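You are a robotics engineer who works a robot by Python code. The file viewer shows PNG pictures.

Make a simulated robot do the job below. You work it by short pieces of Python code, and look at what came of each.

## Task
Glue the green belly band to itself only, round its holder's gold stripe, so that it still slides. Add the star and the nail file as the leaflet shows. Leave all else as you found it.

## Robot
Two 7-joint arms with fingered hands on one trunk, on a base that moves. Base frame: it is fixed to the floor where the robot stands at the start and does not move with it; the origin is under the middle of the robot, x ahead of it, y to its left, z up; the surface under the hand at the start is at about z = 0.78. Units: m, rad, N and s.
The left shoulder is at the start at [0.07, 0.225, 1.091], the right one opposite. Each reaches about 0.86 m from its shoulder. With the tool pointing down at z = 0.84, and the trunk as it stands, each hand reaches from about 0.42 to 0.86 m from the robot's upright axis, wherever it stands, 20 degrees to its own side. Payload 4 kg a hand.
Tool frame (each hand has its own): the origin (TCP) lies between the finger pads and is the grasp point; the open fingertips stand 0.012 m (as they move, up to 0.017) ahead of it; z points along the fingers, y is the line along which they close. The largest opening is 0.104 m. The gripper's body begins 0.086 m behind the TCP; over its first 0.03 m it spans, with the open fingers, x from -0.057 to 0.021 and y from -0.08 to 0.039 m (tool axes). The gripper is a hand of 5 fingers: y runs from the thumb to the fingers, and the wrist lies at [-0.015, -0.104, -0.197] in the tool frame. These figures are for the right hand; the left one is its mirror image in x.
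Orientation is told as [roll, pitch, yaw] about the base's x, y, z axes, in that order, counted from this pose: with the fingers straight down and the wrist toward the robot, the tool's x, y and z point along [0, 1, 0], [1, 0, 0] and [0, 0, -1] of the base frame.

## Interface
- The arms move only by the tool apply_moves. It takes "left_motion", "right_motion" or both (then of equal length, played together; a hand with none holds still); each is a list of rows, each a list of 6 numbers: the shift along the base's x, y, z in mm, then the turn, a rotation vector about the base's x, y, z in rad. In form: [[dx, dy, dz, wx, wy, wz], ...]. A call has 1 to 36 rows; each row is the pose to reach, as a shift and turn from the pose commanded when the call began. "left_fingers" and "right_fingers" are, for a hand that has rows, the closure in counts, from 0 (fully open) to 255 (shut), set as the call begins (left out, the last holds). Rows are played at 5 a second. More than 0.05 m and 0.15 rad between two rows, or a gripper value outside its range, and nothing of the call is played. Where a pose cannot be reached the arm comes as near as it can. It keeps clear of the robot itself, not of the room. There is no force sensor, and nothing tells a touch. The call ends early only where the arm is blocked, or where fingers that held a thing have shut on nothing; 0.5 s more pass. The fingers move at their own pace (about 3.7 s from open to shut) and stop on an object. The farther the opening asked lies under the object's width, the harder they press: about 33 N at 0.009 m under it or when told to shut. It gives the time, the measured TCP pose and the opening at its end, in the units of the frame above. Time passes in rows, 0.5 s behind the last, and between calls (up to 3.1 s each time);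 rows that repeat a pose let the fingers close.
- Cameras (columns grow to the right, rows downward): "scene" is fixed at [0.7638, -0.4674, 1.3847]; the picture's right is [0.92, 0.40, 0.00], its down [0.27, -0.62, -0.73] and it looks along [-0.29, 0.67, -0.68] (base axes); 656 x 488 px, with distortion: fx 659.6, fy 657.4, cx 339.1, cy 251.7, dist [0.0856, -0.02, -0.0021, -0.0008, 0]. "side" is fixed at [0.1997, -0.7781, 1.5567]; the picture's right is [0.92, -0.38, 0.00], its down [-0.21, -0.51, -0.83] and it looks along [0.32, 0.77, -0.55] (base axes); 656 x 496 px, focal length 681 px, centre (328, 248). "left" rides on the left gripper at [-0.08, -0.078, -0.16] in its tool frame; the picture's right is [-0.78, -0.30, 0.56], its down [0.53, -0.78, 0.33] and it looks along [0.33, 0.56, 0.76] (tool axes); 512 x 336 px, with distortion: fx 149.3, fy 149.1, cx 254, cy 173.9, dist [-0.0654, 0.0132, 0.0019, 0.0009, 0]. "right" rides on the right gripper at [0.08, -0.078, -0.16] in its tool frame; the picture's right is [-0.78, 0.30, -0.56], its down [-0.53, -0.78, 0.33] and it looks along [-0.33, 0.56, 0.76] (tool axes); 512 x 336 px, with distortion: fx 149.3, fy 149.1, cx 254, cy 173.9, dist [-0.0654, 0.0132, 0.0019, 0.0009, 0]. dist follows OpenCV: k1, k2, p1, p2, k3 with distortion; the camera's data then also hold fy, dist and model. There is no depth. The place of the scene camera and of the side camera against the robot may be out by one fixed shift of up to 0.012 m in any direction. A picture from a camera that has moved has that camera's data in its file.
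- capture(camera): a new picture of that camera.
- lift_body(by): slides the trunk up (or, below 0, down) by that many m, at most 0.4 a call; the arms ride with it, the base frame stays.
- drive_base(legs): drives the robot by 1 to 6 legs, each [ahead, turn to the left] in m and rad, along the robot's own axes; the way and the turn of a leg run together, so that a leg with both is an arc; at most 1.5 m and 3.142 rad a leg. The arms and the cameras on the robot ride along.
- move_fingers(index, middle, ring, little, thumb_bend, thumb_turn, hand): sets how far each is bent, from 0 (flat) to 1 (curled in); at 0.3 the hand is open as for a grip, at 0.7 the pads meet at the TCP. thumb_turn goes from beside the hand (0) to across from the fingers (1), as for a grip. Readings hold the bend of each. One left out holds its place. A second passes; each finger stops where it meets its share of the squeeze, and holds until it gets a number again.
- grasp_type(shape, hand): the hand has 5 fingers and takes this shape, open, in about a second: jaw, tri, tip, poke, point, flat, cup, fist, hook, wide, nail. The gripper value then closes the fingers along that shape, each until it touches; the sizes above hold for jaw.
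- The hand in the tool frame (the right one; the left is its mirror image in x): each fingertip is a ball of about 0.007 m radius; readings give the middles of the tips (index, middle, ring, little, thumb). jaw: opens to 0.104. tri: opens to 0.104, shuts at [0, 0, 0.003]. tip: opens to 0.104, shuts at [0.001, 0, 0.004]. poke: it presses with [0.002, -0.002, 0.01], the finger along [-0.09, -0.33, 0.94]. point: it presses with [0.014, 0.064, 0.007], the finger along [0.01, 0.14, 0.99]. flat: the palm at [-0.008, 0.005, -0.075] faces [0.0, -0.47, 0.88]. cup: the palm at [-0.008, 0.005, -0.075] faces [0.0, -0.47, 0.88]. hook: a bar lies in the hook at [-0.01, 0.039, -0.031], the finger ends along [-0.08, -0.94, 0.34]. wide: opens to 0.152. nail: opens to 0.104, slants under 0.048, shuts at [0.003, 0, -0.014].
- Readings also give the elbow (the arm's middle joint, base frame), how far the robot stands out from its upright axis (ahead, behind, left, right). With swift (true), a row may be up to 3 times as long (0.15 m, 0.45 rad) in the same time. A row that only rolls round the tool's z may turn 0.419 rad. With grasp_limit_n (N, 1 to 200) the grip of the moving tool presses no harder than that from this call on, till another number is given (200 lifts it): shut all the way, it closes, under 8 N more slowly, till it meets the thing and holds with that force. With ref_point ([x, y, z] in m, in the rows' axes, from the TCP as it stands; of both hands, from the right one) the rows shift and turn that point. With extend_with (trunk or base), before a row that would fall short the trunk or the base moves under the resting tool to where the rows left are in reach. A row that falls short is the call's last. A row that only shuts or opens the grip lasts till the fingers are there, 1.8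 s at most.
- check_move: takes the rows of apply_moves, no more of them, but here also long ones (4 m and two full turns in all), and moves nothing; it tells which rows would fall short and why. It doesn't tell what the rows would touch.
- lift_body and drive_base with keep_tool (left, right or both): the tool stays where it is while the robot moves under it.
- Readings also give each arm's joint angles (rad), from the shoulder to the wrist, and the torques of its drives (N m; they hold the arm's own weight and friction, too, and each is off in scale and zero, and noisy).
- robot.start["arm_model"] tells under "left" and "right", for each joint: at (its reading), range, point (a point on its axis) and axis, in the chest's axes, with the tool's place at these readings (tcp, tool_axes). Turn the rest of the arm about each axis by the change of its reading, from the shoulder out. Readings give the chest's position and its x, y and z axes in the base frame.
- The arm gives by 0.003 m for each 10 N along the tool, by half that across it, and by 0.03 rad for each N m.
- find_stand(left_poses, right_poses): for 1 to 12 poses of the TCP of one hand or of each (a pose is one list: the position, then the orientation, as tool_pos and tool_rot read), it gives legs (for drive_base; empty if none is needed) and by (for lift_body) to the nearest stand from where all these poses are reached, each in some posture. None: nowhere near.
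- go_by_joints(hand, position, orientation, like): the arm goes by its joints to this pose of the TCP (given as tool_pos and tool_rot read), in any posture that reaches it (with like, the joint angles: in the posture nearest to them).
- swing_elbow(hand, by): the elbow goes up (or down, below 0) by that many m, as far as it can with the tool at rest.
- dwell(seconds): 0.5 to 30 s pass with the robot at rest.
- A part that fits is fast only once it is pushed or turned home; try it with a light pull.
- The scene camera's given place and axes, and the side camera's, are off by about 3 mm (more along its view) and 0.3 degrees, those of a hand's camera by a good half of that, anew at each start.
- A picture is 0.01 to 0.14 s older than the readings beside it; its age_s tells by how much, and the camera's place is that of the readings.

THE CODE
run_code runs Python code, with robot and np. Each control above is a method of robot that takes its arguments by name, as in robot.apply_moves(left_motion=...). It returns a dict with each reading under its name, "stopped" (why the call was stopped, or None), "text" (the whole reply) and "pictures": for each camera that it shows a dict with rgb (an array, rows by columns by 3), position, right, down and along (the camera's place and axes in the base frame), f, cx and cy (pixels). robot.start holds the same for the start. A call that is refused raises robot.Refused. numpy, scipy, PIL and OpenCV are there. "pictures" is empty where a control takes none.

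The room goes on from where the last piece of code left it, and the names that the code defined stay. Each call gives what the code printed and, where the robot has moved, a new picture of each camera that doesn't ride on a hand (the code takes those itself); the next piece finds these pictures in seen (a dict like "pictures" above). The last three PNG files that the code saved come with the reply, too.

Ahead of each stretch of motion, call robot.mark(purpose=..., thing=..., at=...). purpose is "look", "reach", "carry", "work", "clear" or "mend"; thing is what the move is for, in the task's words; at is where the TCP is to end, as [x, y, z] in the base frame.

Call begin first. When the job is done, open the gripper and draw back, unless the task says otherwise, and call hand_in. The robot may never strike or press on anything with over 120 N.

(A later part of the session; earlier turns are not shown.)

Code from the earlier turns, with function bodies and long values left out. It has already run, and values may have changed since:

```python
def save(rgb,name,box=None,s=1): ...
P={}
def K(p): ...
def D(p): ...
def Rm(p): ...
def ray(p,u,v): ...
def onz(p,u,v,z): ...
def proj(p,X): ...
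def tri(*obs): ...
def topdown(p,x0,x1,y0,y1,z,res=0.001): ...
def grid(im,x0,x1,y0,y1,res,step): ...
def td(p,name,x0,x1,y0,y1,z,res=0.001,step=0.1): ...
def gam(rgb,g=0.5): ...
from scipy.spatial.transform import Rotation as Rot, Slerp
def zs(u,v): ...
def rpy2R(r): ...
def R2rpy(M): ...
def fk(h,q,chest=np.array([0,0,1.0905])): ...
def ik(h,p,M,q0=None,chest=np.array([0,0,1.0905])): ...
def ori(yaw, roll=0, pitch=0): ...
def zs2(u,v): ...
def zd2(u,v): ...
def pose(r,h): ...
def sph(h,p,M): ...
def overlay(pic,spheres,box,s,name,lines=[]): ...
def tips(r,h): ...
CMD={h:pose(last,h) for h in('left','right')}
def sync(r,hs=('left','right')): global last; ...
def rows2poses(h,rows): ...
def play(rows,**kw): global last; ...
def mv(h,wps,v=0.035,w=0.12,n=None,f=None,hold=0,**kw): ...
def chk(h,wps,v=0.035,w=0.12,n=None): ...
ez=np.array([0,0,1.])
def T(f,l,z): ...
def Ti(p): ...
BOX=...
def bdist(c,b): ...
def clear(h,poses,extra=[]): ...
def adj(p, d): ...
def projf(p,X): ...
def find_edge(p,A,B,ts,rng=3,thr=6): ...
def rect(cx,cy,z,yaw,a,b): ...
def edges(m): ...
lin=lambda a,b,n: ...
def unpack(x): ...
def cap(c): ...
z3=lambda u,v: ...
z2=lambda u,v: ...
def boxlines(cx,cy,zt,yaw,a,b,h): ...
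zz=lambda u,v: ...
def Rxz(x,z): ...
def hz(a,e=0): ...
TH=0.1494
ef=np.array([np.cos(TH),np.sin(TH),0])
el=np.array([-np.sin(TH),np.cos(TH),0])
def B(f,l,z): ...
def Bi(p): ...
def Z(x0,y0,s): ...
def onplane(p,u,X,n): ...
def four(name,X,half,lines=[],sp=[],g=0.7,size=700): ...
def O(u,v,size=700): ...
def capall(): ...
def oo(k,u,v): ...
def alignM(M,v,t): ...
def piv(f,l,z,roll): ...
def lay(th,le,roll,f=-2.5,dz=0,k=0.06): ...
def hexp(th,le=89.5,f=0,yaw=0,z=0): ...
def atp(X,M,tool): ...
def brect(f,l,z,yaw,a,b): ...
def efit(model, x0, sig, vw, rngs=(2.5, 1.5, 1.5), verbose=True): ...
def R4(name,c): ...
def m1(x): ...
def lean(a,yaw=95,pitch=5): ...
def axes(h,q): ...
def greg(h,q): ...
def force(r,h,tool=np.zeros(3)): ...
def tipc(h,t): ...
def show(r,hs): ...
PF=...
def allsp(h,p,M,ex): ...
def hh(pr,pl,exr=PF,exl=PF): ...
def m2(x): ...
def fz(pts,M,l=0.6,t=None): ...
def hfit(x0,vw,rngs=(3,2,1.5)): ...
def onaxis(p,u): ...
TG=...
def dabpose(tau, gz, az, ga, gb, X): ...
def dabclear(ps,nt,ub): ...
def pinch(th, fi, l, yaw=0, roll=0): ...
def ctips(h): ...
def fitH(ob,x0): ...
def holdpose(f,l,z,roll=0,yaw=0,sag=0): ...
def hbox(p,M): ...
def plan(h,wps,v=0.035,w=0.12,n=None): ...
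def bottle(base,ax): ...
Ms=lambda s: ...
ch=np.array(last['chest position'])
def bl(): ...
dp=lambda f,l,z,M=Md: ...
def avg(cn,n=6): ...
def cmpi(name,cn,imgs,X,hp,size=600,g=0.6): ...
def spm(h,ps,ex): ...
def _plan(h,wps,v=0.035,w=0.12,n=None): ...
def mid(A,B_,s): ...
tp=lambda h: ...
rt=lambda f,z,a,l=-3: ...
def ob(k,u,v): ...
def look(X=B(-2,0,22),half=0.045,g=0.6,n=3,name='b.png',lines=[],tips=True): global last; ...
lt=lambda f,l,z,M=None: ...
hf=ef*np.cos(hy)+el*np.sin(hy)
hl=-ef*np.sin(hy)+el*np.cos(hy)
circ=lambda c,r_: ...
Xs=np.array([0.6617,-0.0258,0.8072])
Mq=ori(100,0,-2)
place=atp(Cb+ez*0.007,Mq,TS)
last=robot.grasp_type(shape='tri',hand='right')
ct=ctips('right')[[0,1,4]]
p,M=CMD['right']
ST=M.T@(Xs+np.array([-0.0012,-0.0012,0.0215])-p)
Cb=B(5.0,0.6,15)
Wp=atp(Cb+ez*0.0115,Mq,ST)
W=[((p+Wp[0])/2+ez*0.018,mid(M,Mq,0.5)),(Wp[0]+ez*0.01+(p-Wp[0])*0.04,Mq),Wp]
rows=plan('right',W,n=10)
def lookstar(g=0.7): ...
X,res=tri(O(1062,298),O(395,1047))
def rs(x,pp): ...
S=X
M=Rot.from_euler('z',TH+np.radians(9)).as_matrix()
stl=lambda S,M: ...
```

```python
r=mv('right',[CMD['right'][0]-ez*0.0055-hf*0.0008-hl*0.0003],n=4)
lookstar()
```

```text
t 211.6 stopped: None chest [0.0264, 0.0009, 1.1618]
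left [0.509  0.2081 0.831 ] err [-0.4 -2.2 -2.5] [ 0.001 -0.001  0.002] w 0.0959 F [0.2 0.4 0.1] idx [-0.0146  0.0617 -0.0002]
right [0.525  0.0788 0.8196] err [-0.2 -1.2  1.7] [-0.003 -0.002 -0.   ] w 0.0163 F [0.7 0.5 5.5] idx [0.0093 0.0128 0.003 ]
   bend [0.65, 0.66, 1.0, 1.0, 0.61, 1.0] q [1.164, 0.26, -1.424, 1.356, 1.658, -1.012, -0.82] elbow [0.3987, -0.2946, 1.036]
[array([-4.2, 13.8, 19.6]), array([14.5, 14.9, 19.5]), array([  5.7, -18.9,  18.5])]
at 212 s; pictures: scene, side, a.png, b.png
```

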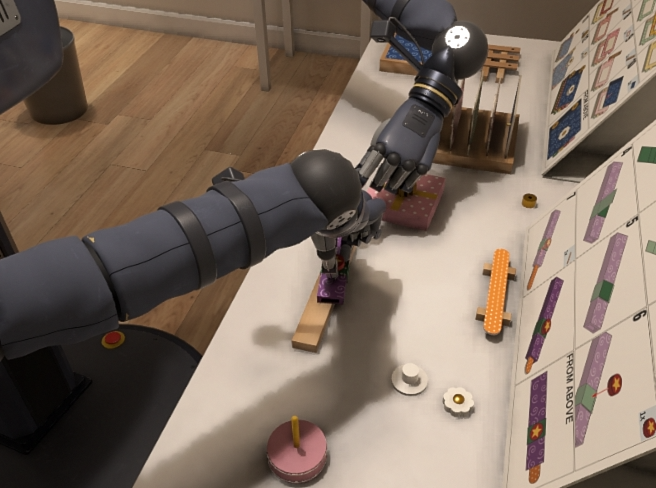

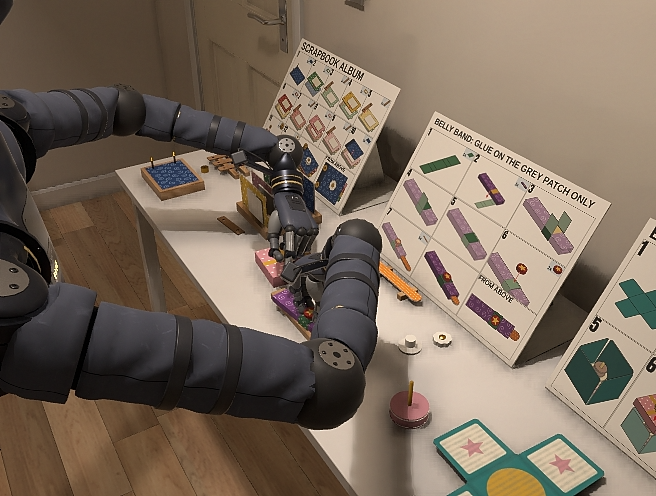

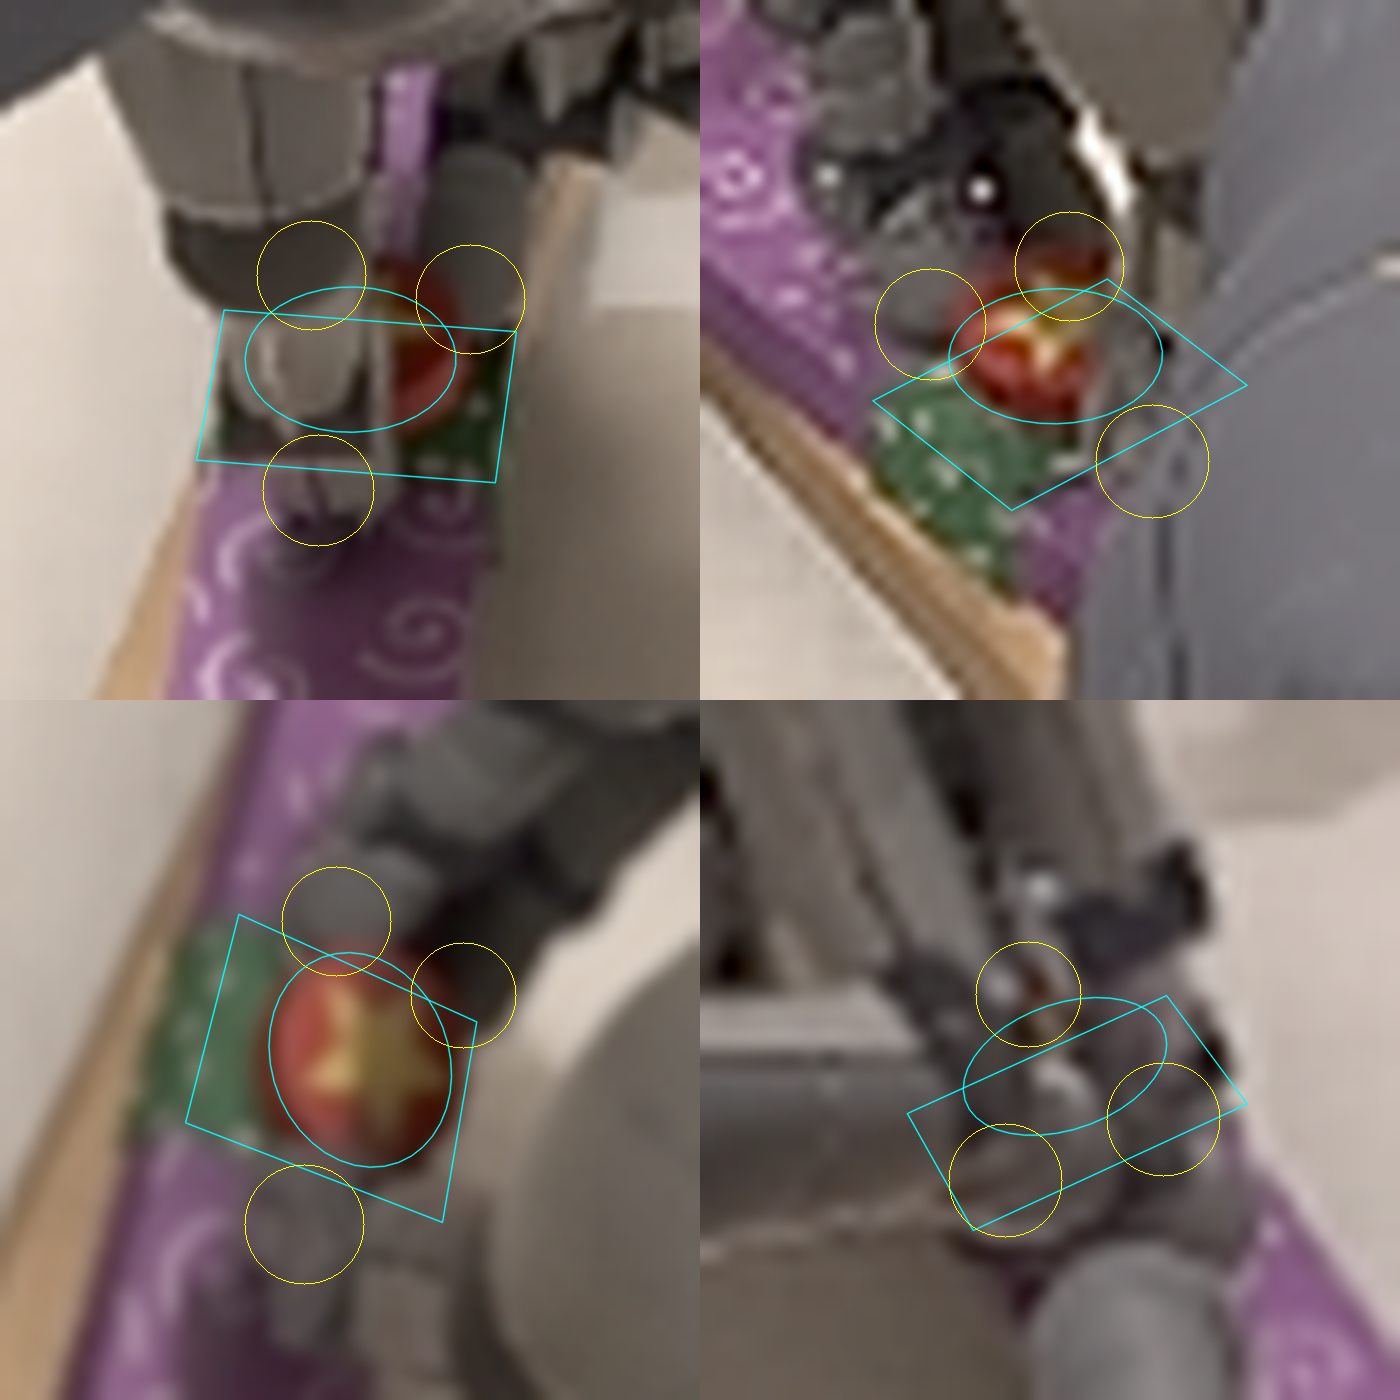

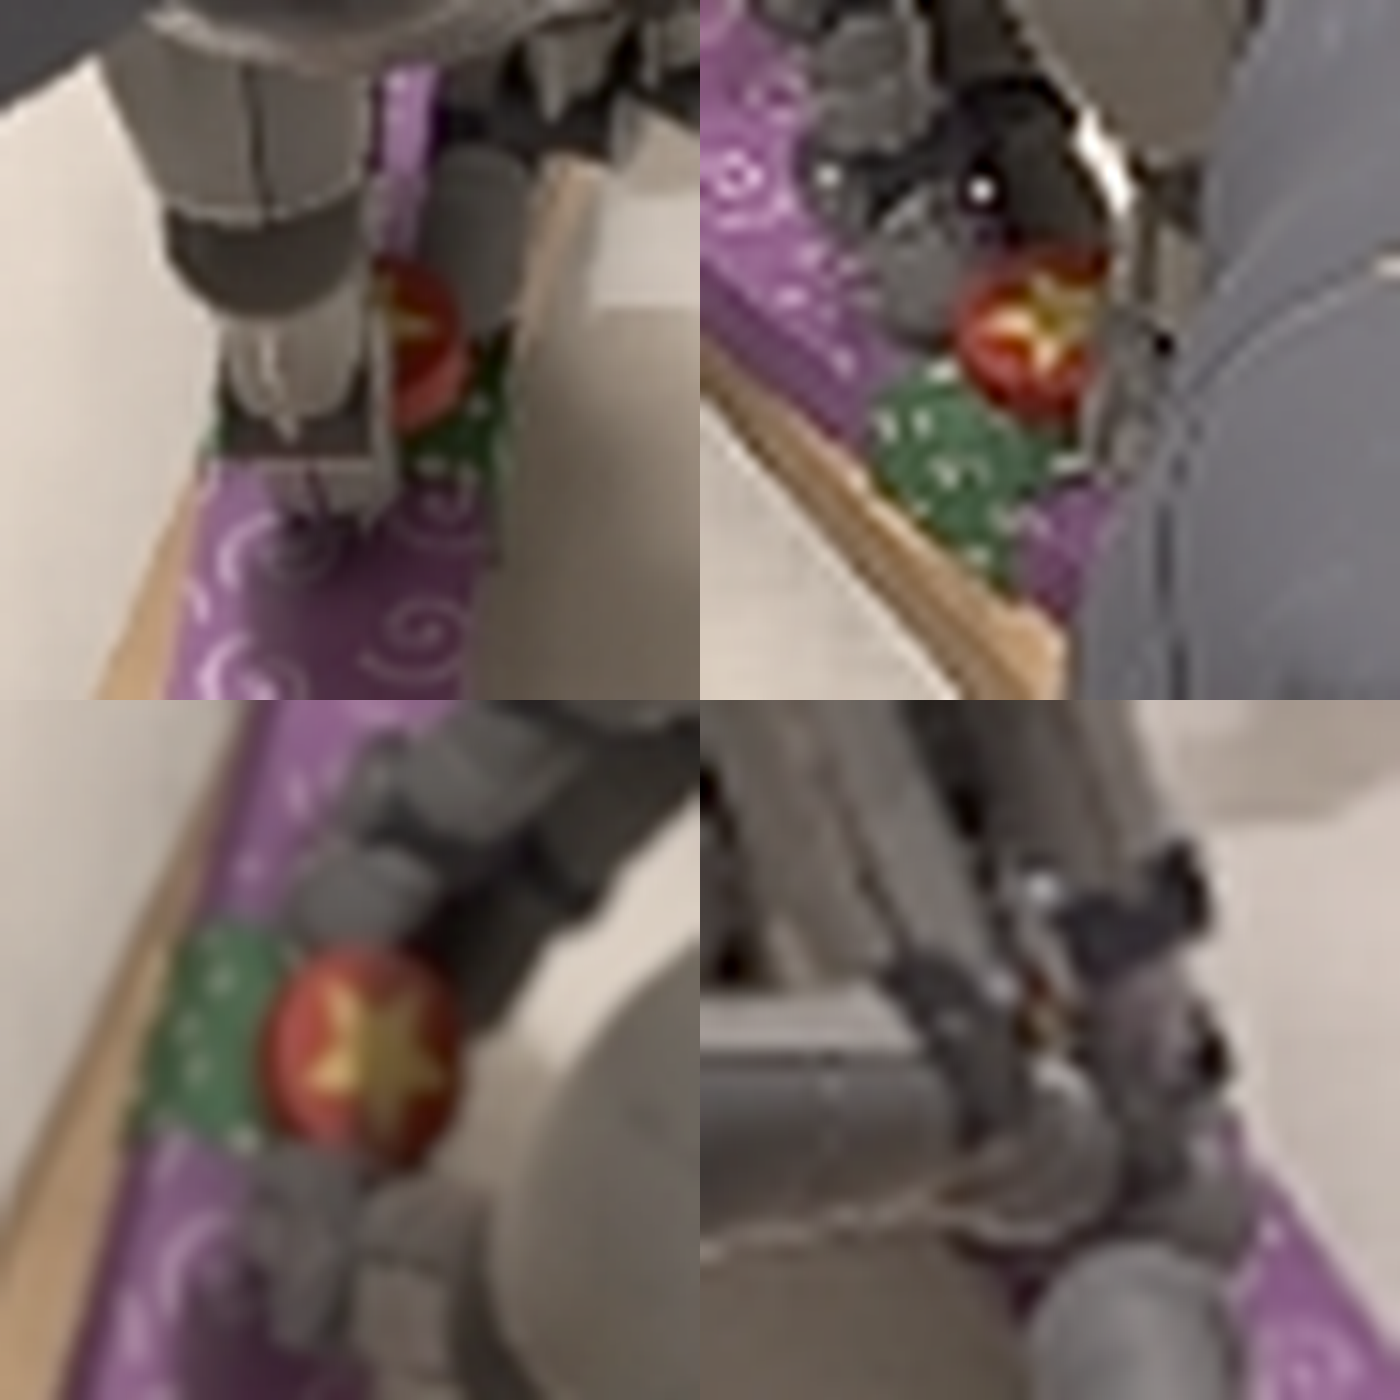

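```python
robot.mark(purpose='clear',thing='star',at=(CMD['right'][0]+ez*0.03).tolist())
r=mv('right',[CMD['right'][0]+ez*0.002-hl*0.0005],n=1)
r=mv('right',[CMD['right'][0]+ez*0.0003],n=1,f=255*(1-0.032/0.104))
lookstar()
```

```text
t 212.1 stopped: None chest [0.0266, 0.001, 1.1617]
left [0.5091 0.2081 0.8308] err [-0.3 -2.2 -2.7] [ 0.001 -0.001  0.002] w 0.0959 F [-0.2 -0.4 -0.5] idx [-0.0146  0.0617 -0.0002]
right [0.5252 0.0785 0.8198] err [-0.1 -1.1 -0.1] [-0.003 -0.001 -0.   ] w 0.0168 F [0.3 1.4 2. ] idx [0.0093 0.0128 0.003 ]
   bend [0.65, 0.66, 1.0, 1.0, 0.61, 1.0] q [1.164, 0.26, -1.422, 1.356, 1.66, -1.014, -0.82] elbow [0.3987, -0.2946, 1.036]
t 213.7 stopped: None chest [0.0268, 0.0009, 1.1618]
left [0.5093 0.208  0.831 ] err [-0.1 -2.3 -2.5] [ 0.001 -0.001  0.002] w 0.0959 F [-0.   0.2 -0. ] idx [-0.0146  0.0617 -0.0002]
right [0.525  0.0777 0.8189] err [-0.4 -1.8 -1.3] [-0.006  0.001  0.001] w 0.0331 F [ 0.1 -0.1  1. ] idx [0.0076 0.0218 0.0034]
   bend [0.58, 0.57, 0.95, 0.97, 0.56, 1.0] q [1.166, 0.262, -1.424, 1.353, 1.658, -1.018, -0.82] elbow [0.3987, -0.2946, 1.036]
[array([-2.6, 22.4, 21.8]), array([14. , 23.8, 20.6]), array([  6.5, -25.8,  20.1])]
at 214 s; pictures: scene, side, a.png, b.png
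```

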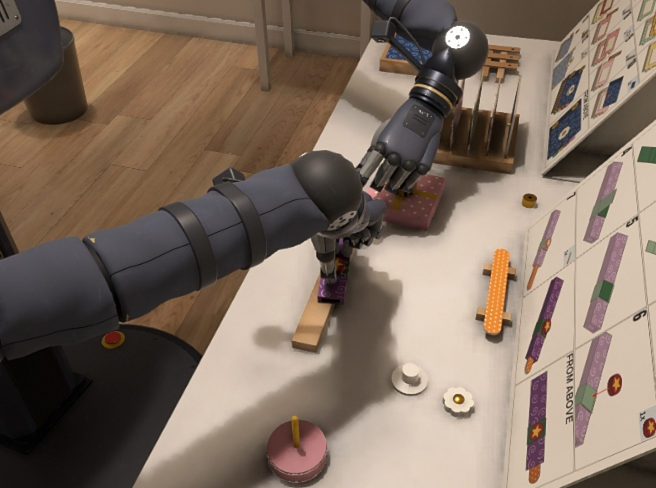

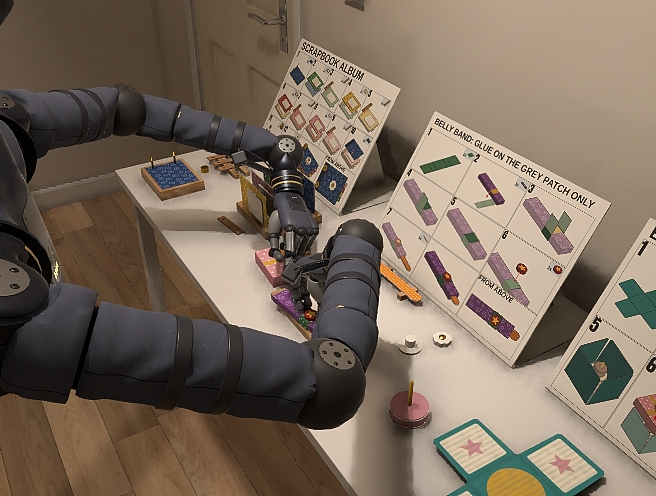

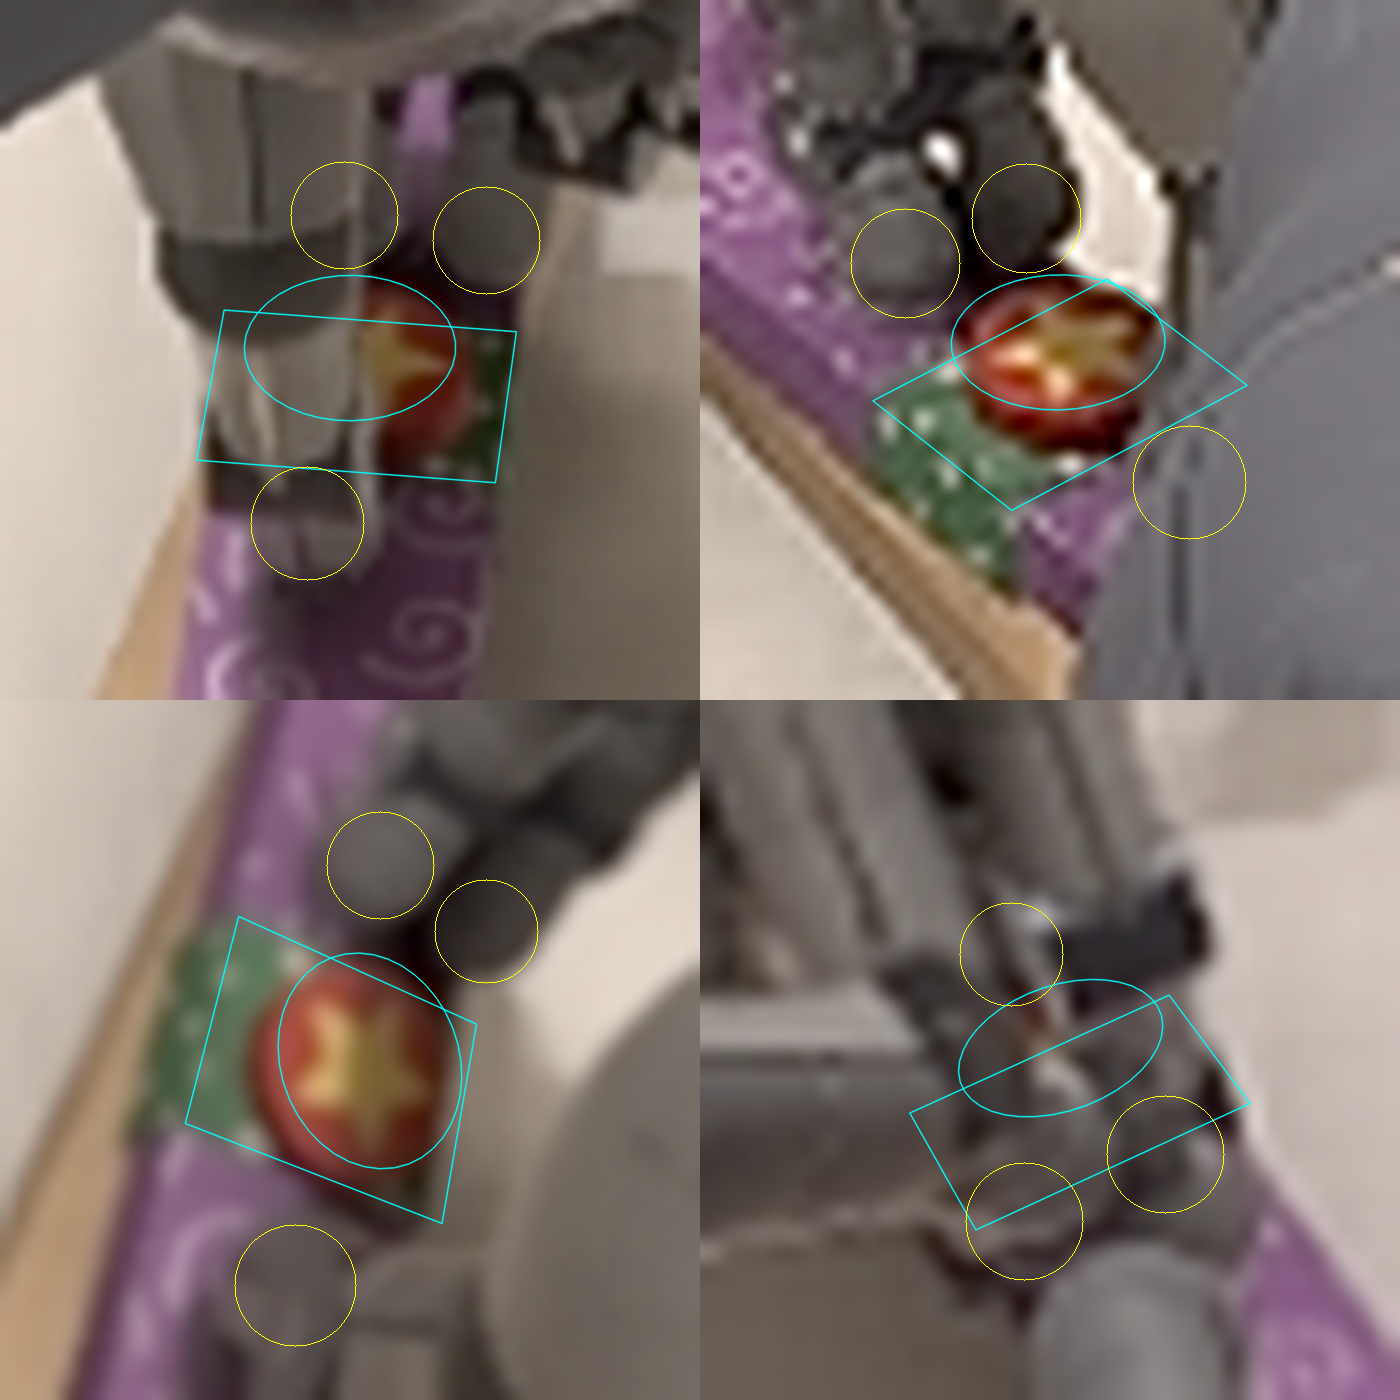

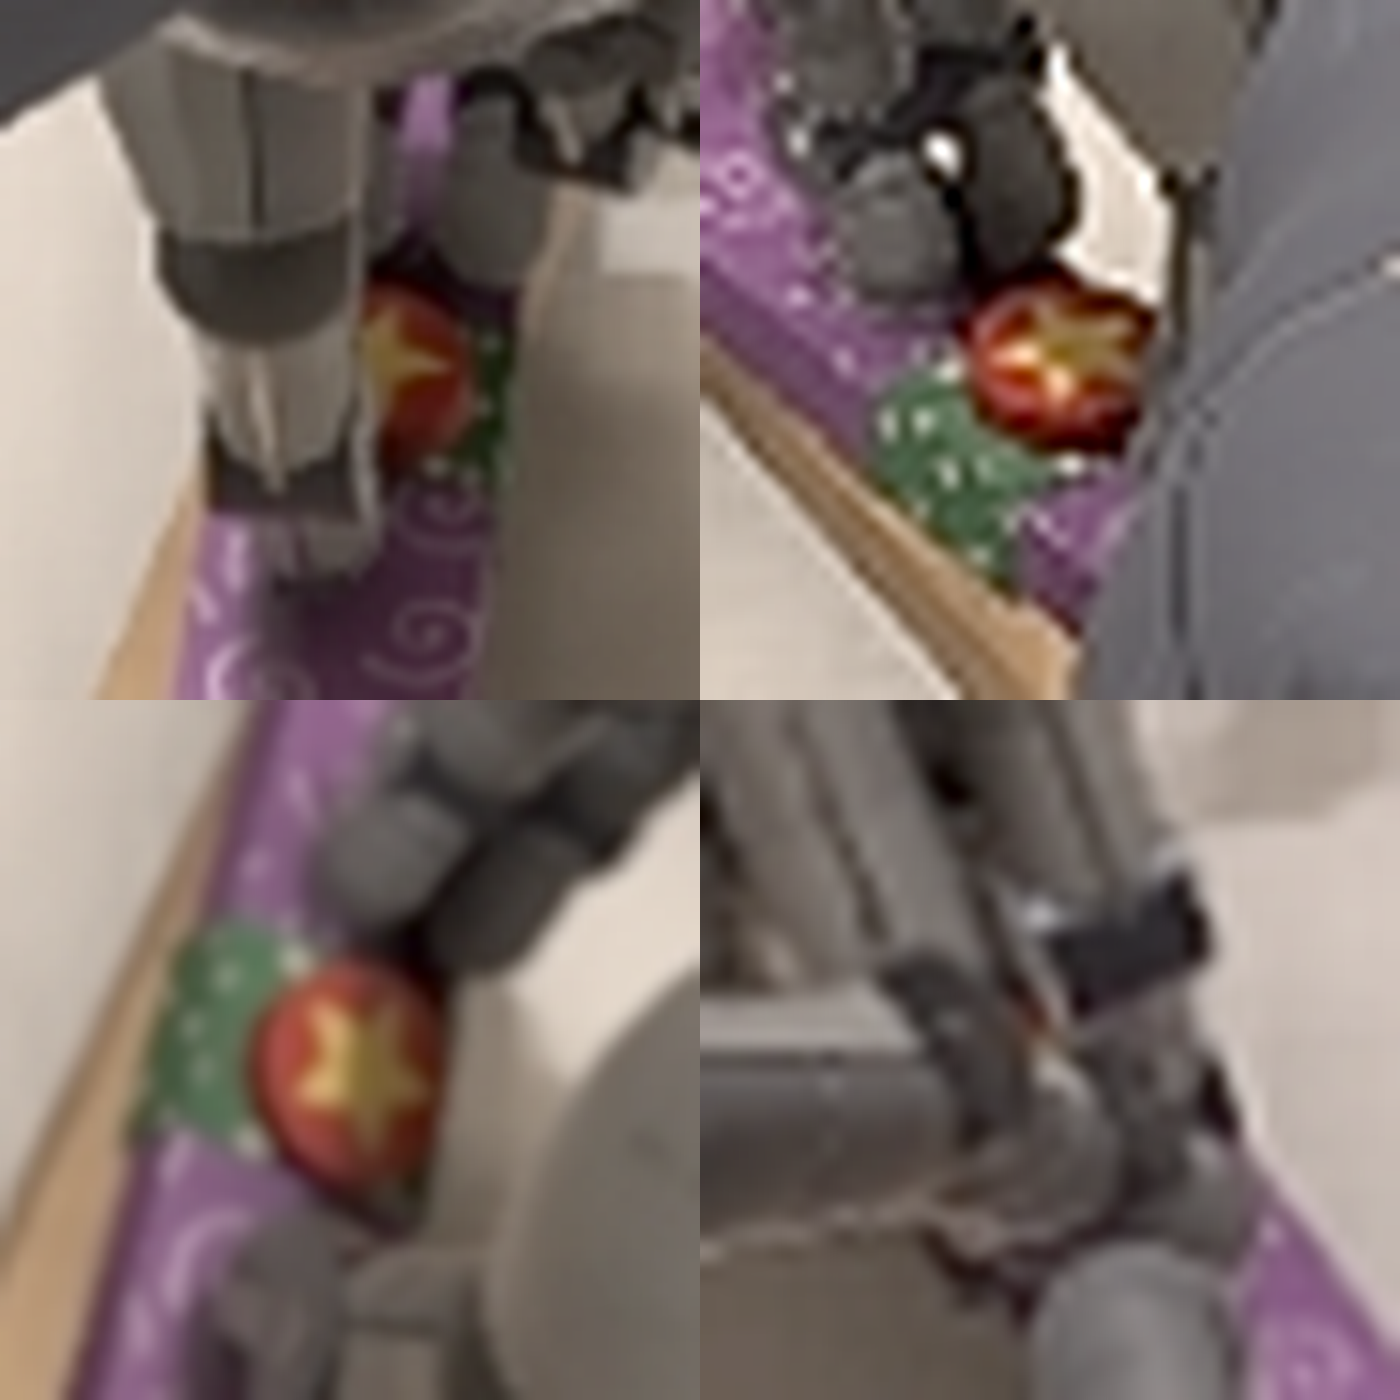

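```python
TF=np.array([0,-0.002,0.0036]);Mf=ori(np.degrees(TH)+0.5,0,-2)
GF=atp(B(204.8,14,-0.6),Mf,TF)
for pit in(-2,-4,-6): print(pit,clear('right',[atp(B(204.8,14,-0.6),ori(9,0,pit),TF)],TG)['lf'])
print(Bi(BOX['lf'][0]-BOX['lf'][1][0]*0.155+BOX['lf'][1][2]*0.004))
p,M=CMD['right']
WR=[(p+ez*0.022,M),(p+ez*0.045+ef*0.05-el*0.025,mid(M,Mf,0.2)),(GF[0]+ez*0.045-ef*0.06-el*0.015,mid(M,Mf,0.75)),(GF[0]+ez*0.022-ef*0.004,Mf)]
rr=chk('right',WR);n=len(rr)
WL=[lt(6,0.8,38)];rl=plan('left',WL,n=7);rl=np.r_[np.zeros((n-7,6)),rl]
pl=rows2poses('left',rl);prs=rows2poses('right',rr)
print([hh(a,b,TG,PF) for a,b in zip(prs,pl)])
print({k:float(v[0]) for k,v in clear('right',prs,TG).items()},{k:float(v[0]) for k,v in clear('left',pl,PF).items()})
print(hh(GF,lt(6,0.8,24),TG,PF),hh(GF,lt(0,35,16),TG,PF))
q=np.array(last['right_joint angles'])
for ps in prs+[GF]: q,e,pts=ik('right',*ps,q,ch)
print(q,e,[Bi(x) for x in pts[[3,5]]],[ (Bi(c),r_) for c,r_ in sph('left',*lt(6,0.8,24))])
```

```text
-2 (np.float64(-0.0017), 0, 15)
-4 (np.float64(0.0), 0, 15)
-6 (np.float64(0.0018), 0, 15)
[231.4 -44.4 -13.5]
19 every row is in reach
right fingertips at the last pose, as now bent (base frame): [[0.739, 0.131, 0.816], [0.742, 0.115, 0.816], [0.713, 0.094, 0.875], [0.713, 0.083, 0.881], [0.694, 0.116, 0.815]]
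[(0.017, 15, 9), (0.018, 15, 10), (0.025, 15, 10), (0.048, 10, 10), (0.067, 10, 10), (0.079, 10, 10), (0.089, 10, 10), (0.096, 11, 17), (0.098, 11, 17), (0.1, 11, 6), (0.103, 11, 6), (0.105, 12, 6), (0.104, 12, 6), (0.086, 7, 5), (0.071, 7, 5), (0.055, 7, 2), (0.04, 7, 1), (0.026, 7, 1), (0.021, 7, 1)]
{'lf': 0.0127, 'sb': 0.2678, 'rack': 0.2082, 'lid': 0.0888} {'lf': 0.1431, 'sb': 0.1716, 'rack': 0.06, 'lid': 0.0143}
(0.017, 7, 1) (0.05, 7, 1)
[ 1.2323 -0.271  -1.4793  0.5238  0.7288 -0.8787  0.886 ] 9.376745250043304e-07 [array([-155.4, -173.3,  261.6]), array([ 95.5,  -1.9, 196.5])] [(array([112.7, 196.6, 156.2]), 0.052), (array([ 94.6, 156.5, 123.2]), 0.04), (array([ 83.1, 126.1, 103.1]), 0.033), (array([59.3, 98.1, 91.8]), 0.024), (array([91., 96., 77.]), 0.024), (array([48.6, 65.4, 80.8]), 0.02), (array([85.7, 62.8, 63.5]), 0.02), (array([ 11.6, 178.2, 176.8]), 0.021), (array([ 43.6, 107.9,  63.7]), 0.018)]
at 214 s; pictures: scene, side
```

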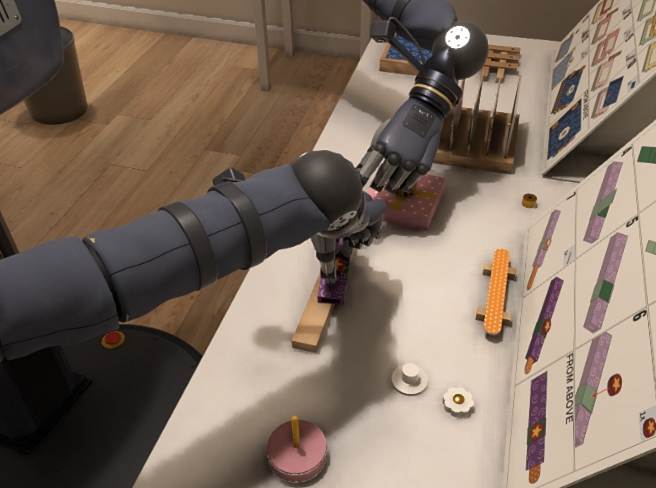

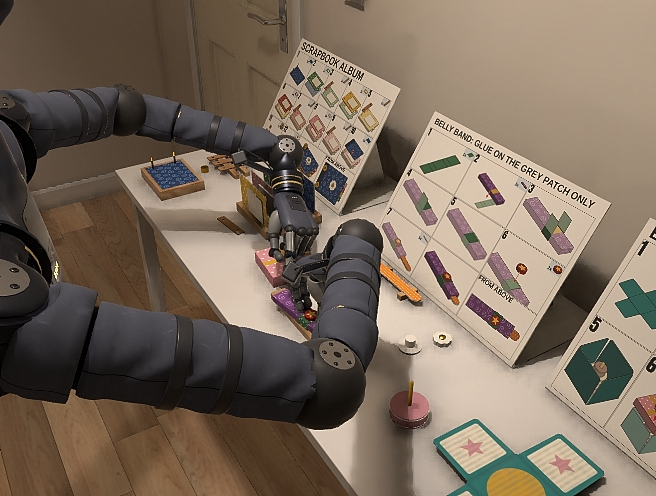

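```python
WR=[(p+ez*0.022,M),(p+ez*0.045+ef*0.05-el*0.025,mid(M,Mf,0.2)),(GF[0]+ez*0.05-ef*0.06-el*0.025,mid(M,Mf,0.75)),(GF[0]+ez*0.022-ef*0.005-el*0.012,Mf)]
rr=plan('right',WR);n=len(rr)
rl=plan('left',[lt(6,0.8,34)],n=8);rl=np.r_[np.zeros((5,6)),rl,np.repeat(rl[-1:],n-13,0)]
pl=rows2poses('left',rl);prs=rows2poses('right',rr)
d=min(hh(a,b,TG,PF) for a,b in zip(prs[1:],pl[1:]));print(d,hh(prs[-1],pl[-1],TG,PF));assert d[0]>0.012
robot.mark(purpose='reach',thing='nail file (right hand), star (left index)',at=GF[0].tolist())
r=play({'right':rr,'left':rl})
look(X=B(5,0,18),half=0.04,n=5,g=0.8)
ct=ctips('right')[[0,1,4]];print([Bi(c) for c in ct])
four('a.png',B(210,15,20),0.08,g=0.7,sp=[(c,0.0063) for c in ct]+allsp('right',*CMD['right'],TG)[14:16])
```

```text
(0.018, 15, 10) (0.032, 7, 1)
t 218.1 stopped: None chest [0.0269, 0.0008, 1.1611]
left [0.5275 0.1396 0.8094] err [-0.3 -1.5 -3.1] [ 0.003 -0.001  0.002] w 0.0959 F [-0.   0.   0.1] idx [-0.0146  0.0617 -0.0002]
   bend [0.29, 1.0, 1.0, 1.0, 0.98, 0.87] q [1.157, 0.707, -1.511, 1.227, 2.327, -1.178, -1.107] elbow [0.3418, 0.424, 1.0546]
right [0.7215 0.107  0.8185] err [ 2.1 -3.5 -2.4] [ 0.002  0.003 -0.005] w 0.0317 F [-0.8 -0.5  1.1] idx [0.0083 0.0227 0.004 ]
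   bend [0.58, 0.57, 0.95, 0.96, 0.58, 1.0] q [1.265, -0.171, -1.501, 0.702, 0.745, -0.953, 0.942] elbow [0.4039, -0.1494, 1.0641]
[224.4  10.5  21.9] [ 5.1  1.5 34.3]
[array([224.4,  10.5,  21.9]), array([224.7,  -6.9,  21.3]), array([176.9,   1.6,  21. ])]
at 218 s; pictures: scene, side, b.png, a.png
```

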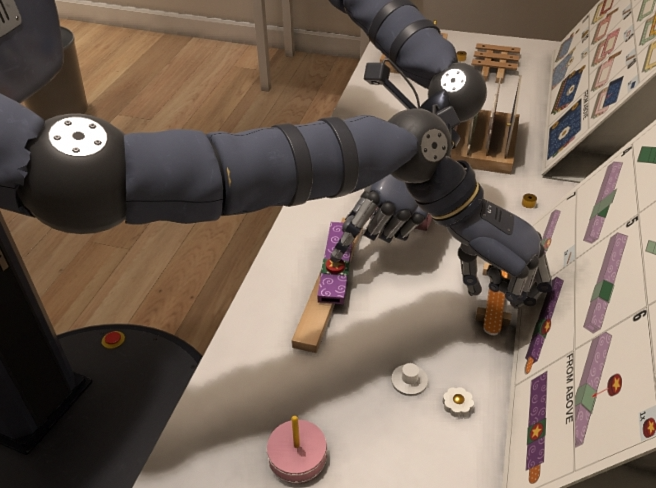

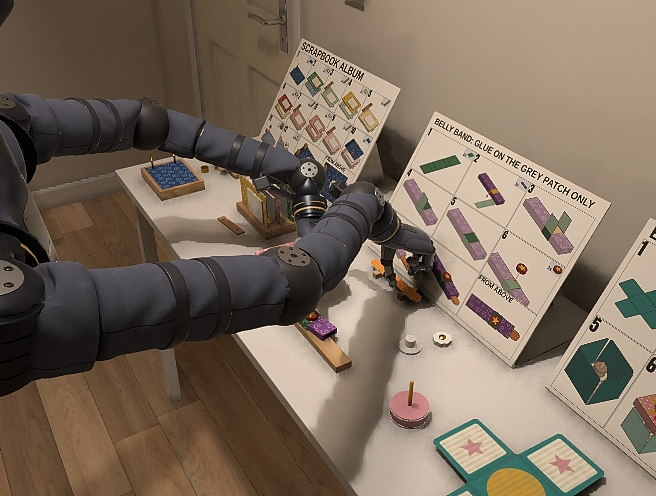

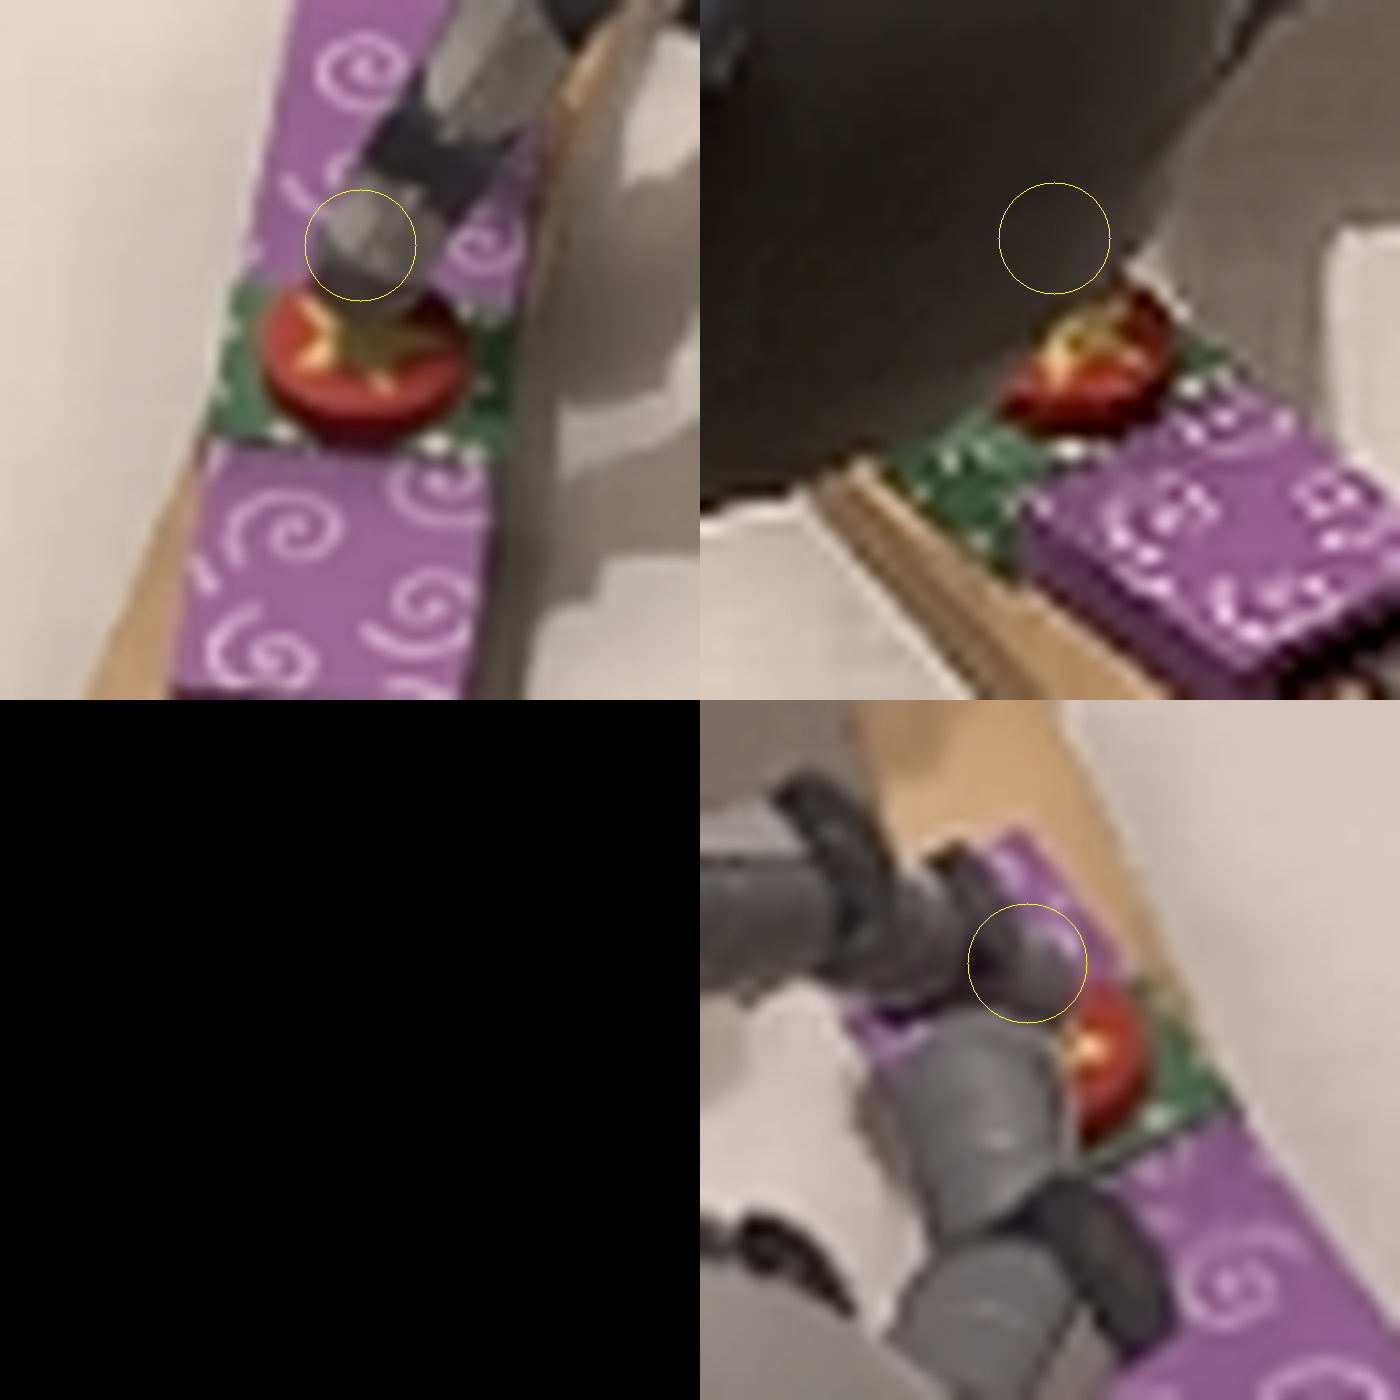

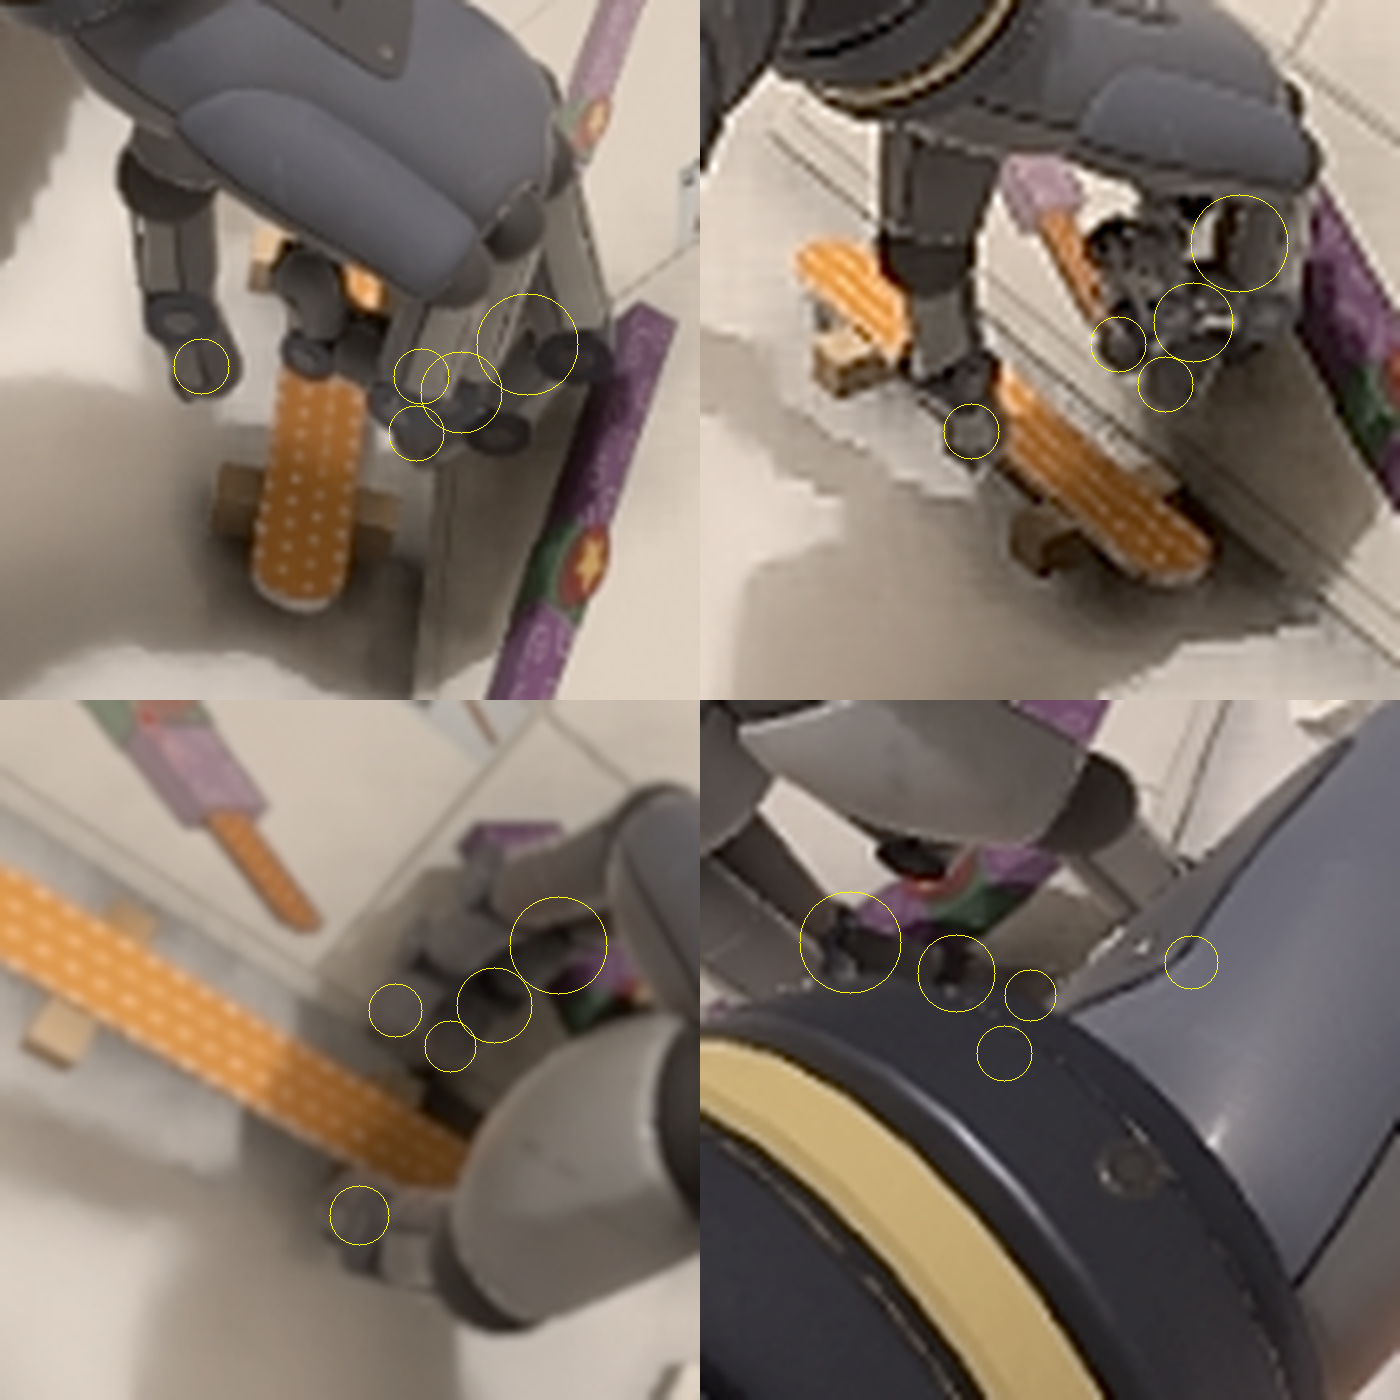

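```python
Xp,res=tri(O(575,355),O(1275,318));print('middle PIP',Bi(Xp),res,CMD['right'][1].T@(Xp-CMD['right'][0]))
PH={c:dict(P[c]) for c in('scene','side','left','right')}
robot.mark(purpose='work',thing='star',at=lt(6,0.3,23)[0].tolist())
r=mv('left',[lt(6,0.3,23)],n=5)
look(X=B(5,0,18),half=0.04,n=4,g=0.8)
```

```text
middle PIP [253.6  -2.4  36.5] [0.008998352595221491, 0.008998352595221498] [-0.0049  0.0523 -0.0097]
t 219.4 stopped: None chest [0.0265, 0.0011, 1.1611]
left [0.528  0.142  0.8014] err [ 0.5  1.3 -0.1] [-0.004 -0.002  0.001] w 0.0001 F [0.1 0.5 3. ] idx [-0.0149  0.0641 -0.0008]
   bend [0.28, 1.0, 1.0, 1.0, 0.98, 0.87] q [1.14, 0.698, -1.504, 1.204, 2.328, -1.178, -1.129] elbow [0.3379, 0.4212, 1.0508]
right [0.7213 0.1075 0.8187] err [ 2.  -2.9 -2.2] [ 0.002  0.001 -0.003] w 0.0317 F [-0.7  0.   0.7] idx [0.0083 0.0227 0.004 ]
[224.4  10.5  21.9] [ 5.1 -1.3 24.4]
at 219 s; pictures: scene, side, b.png
```

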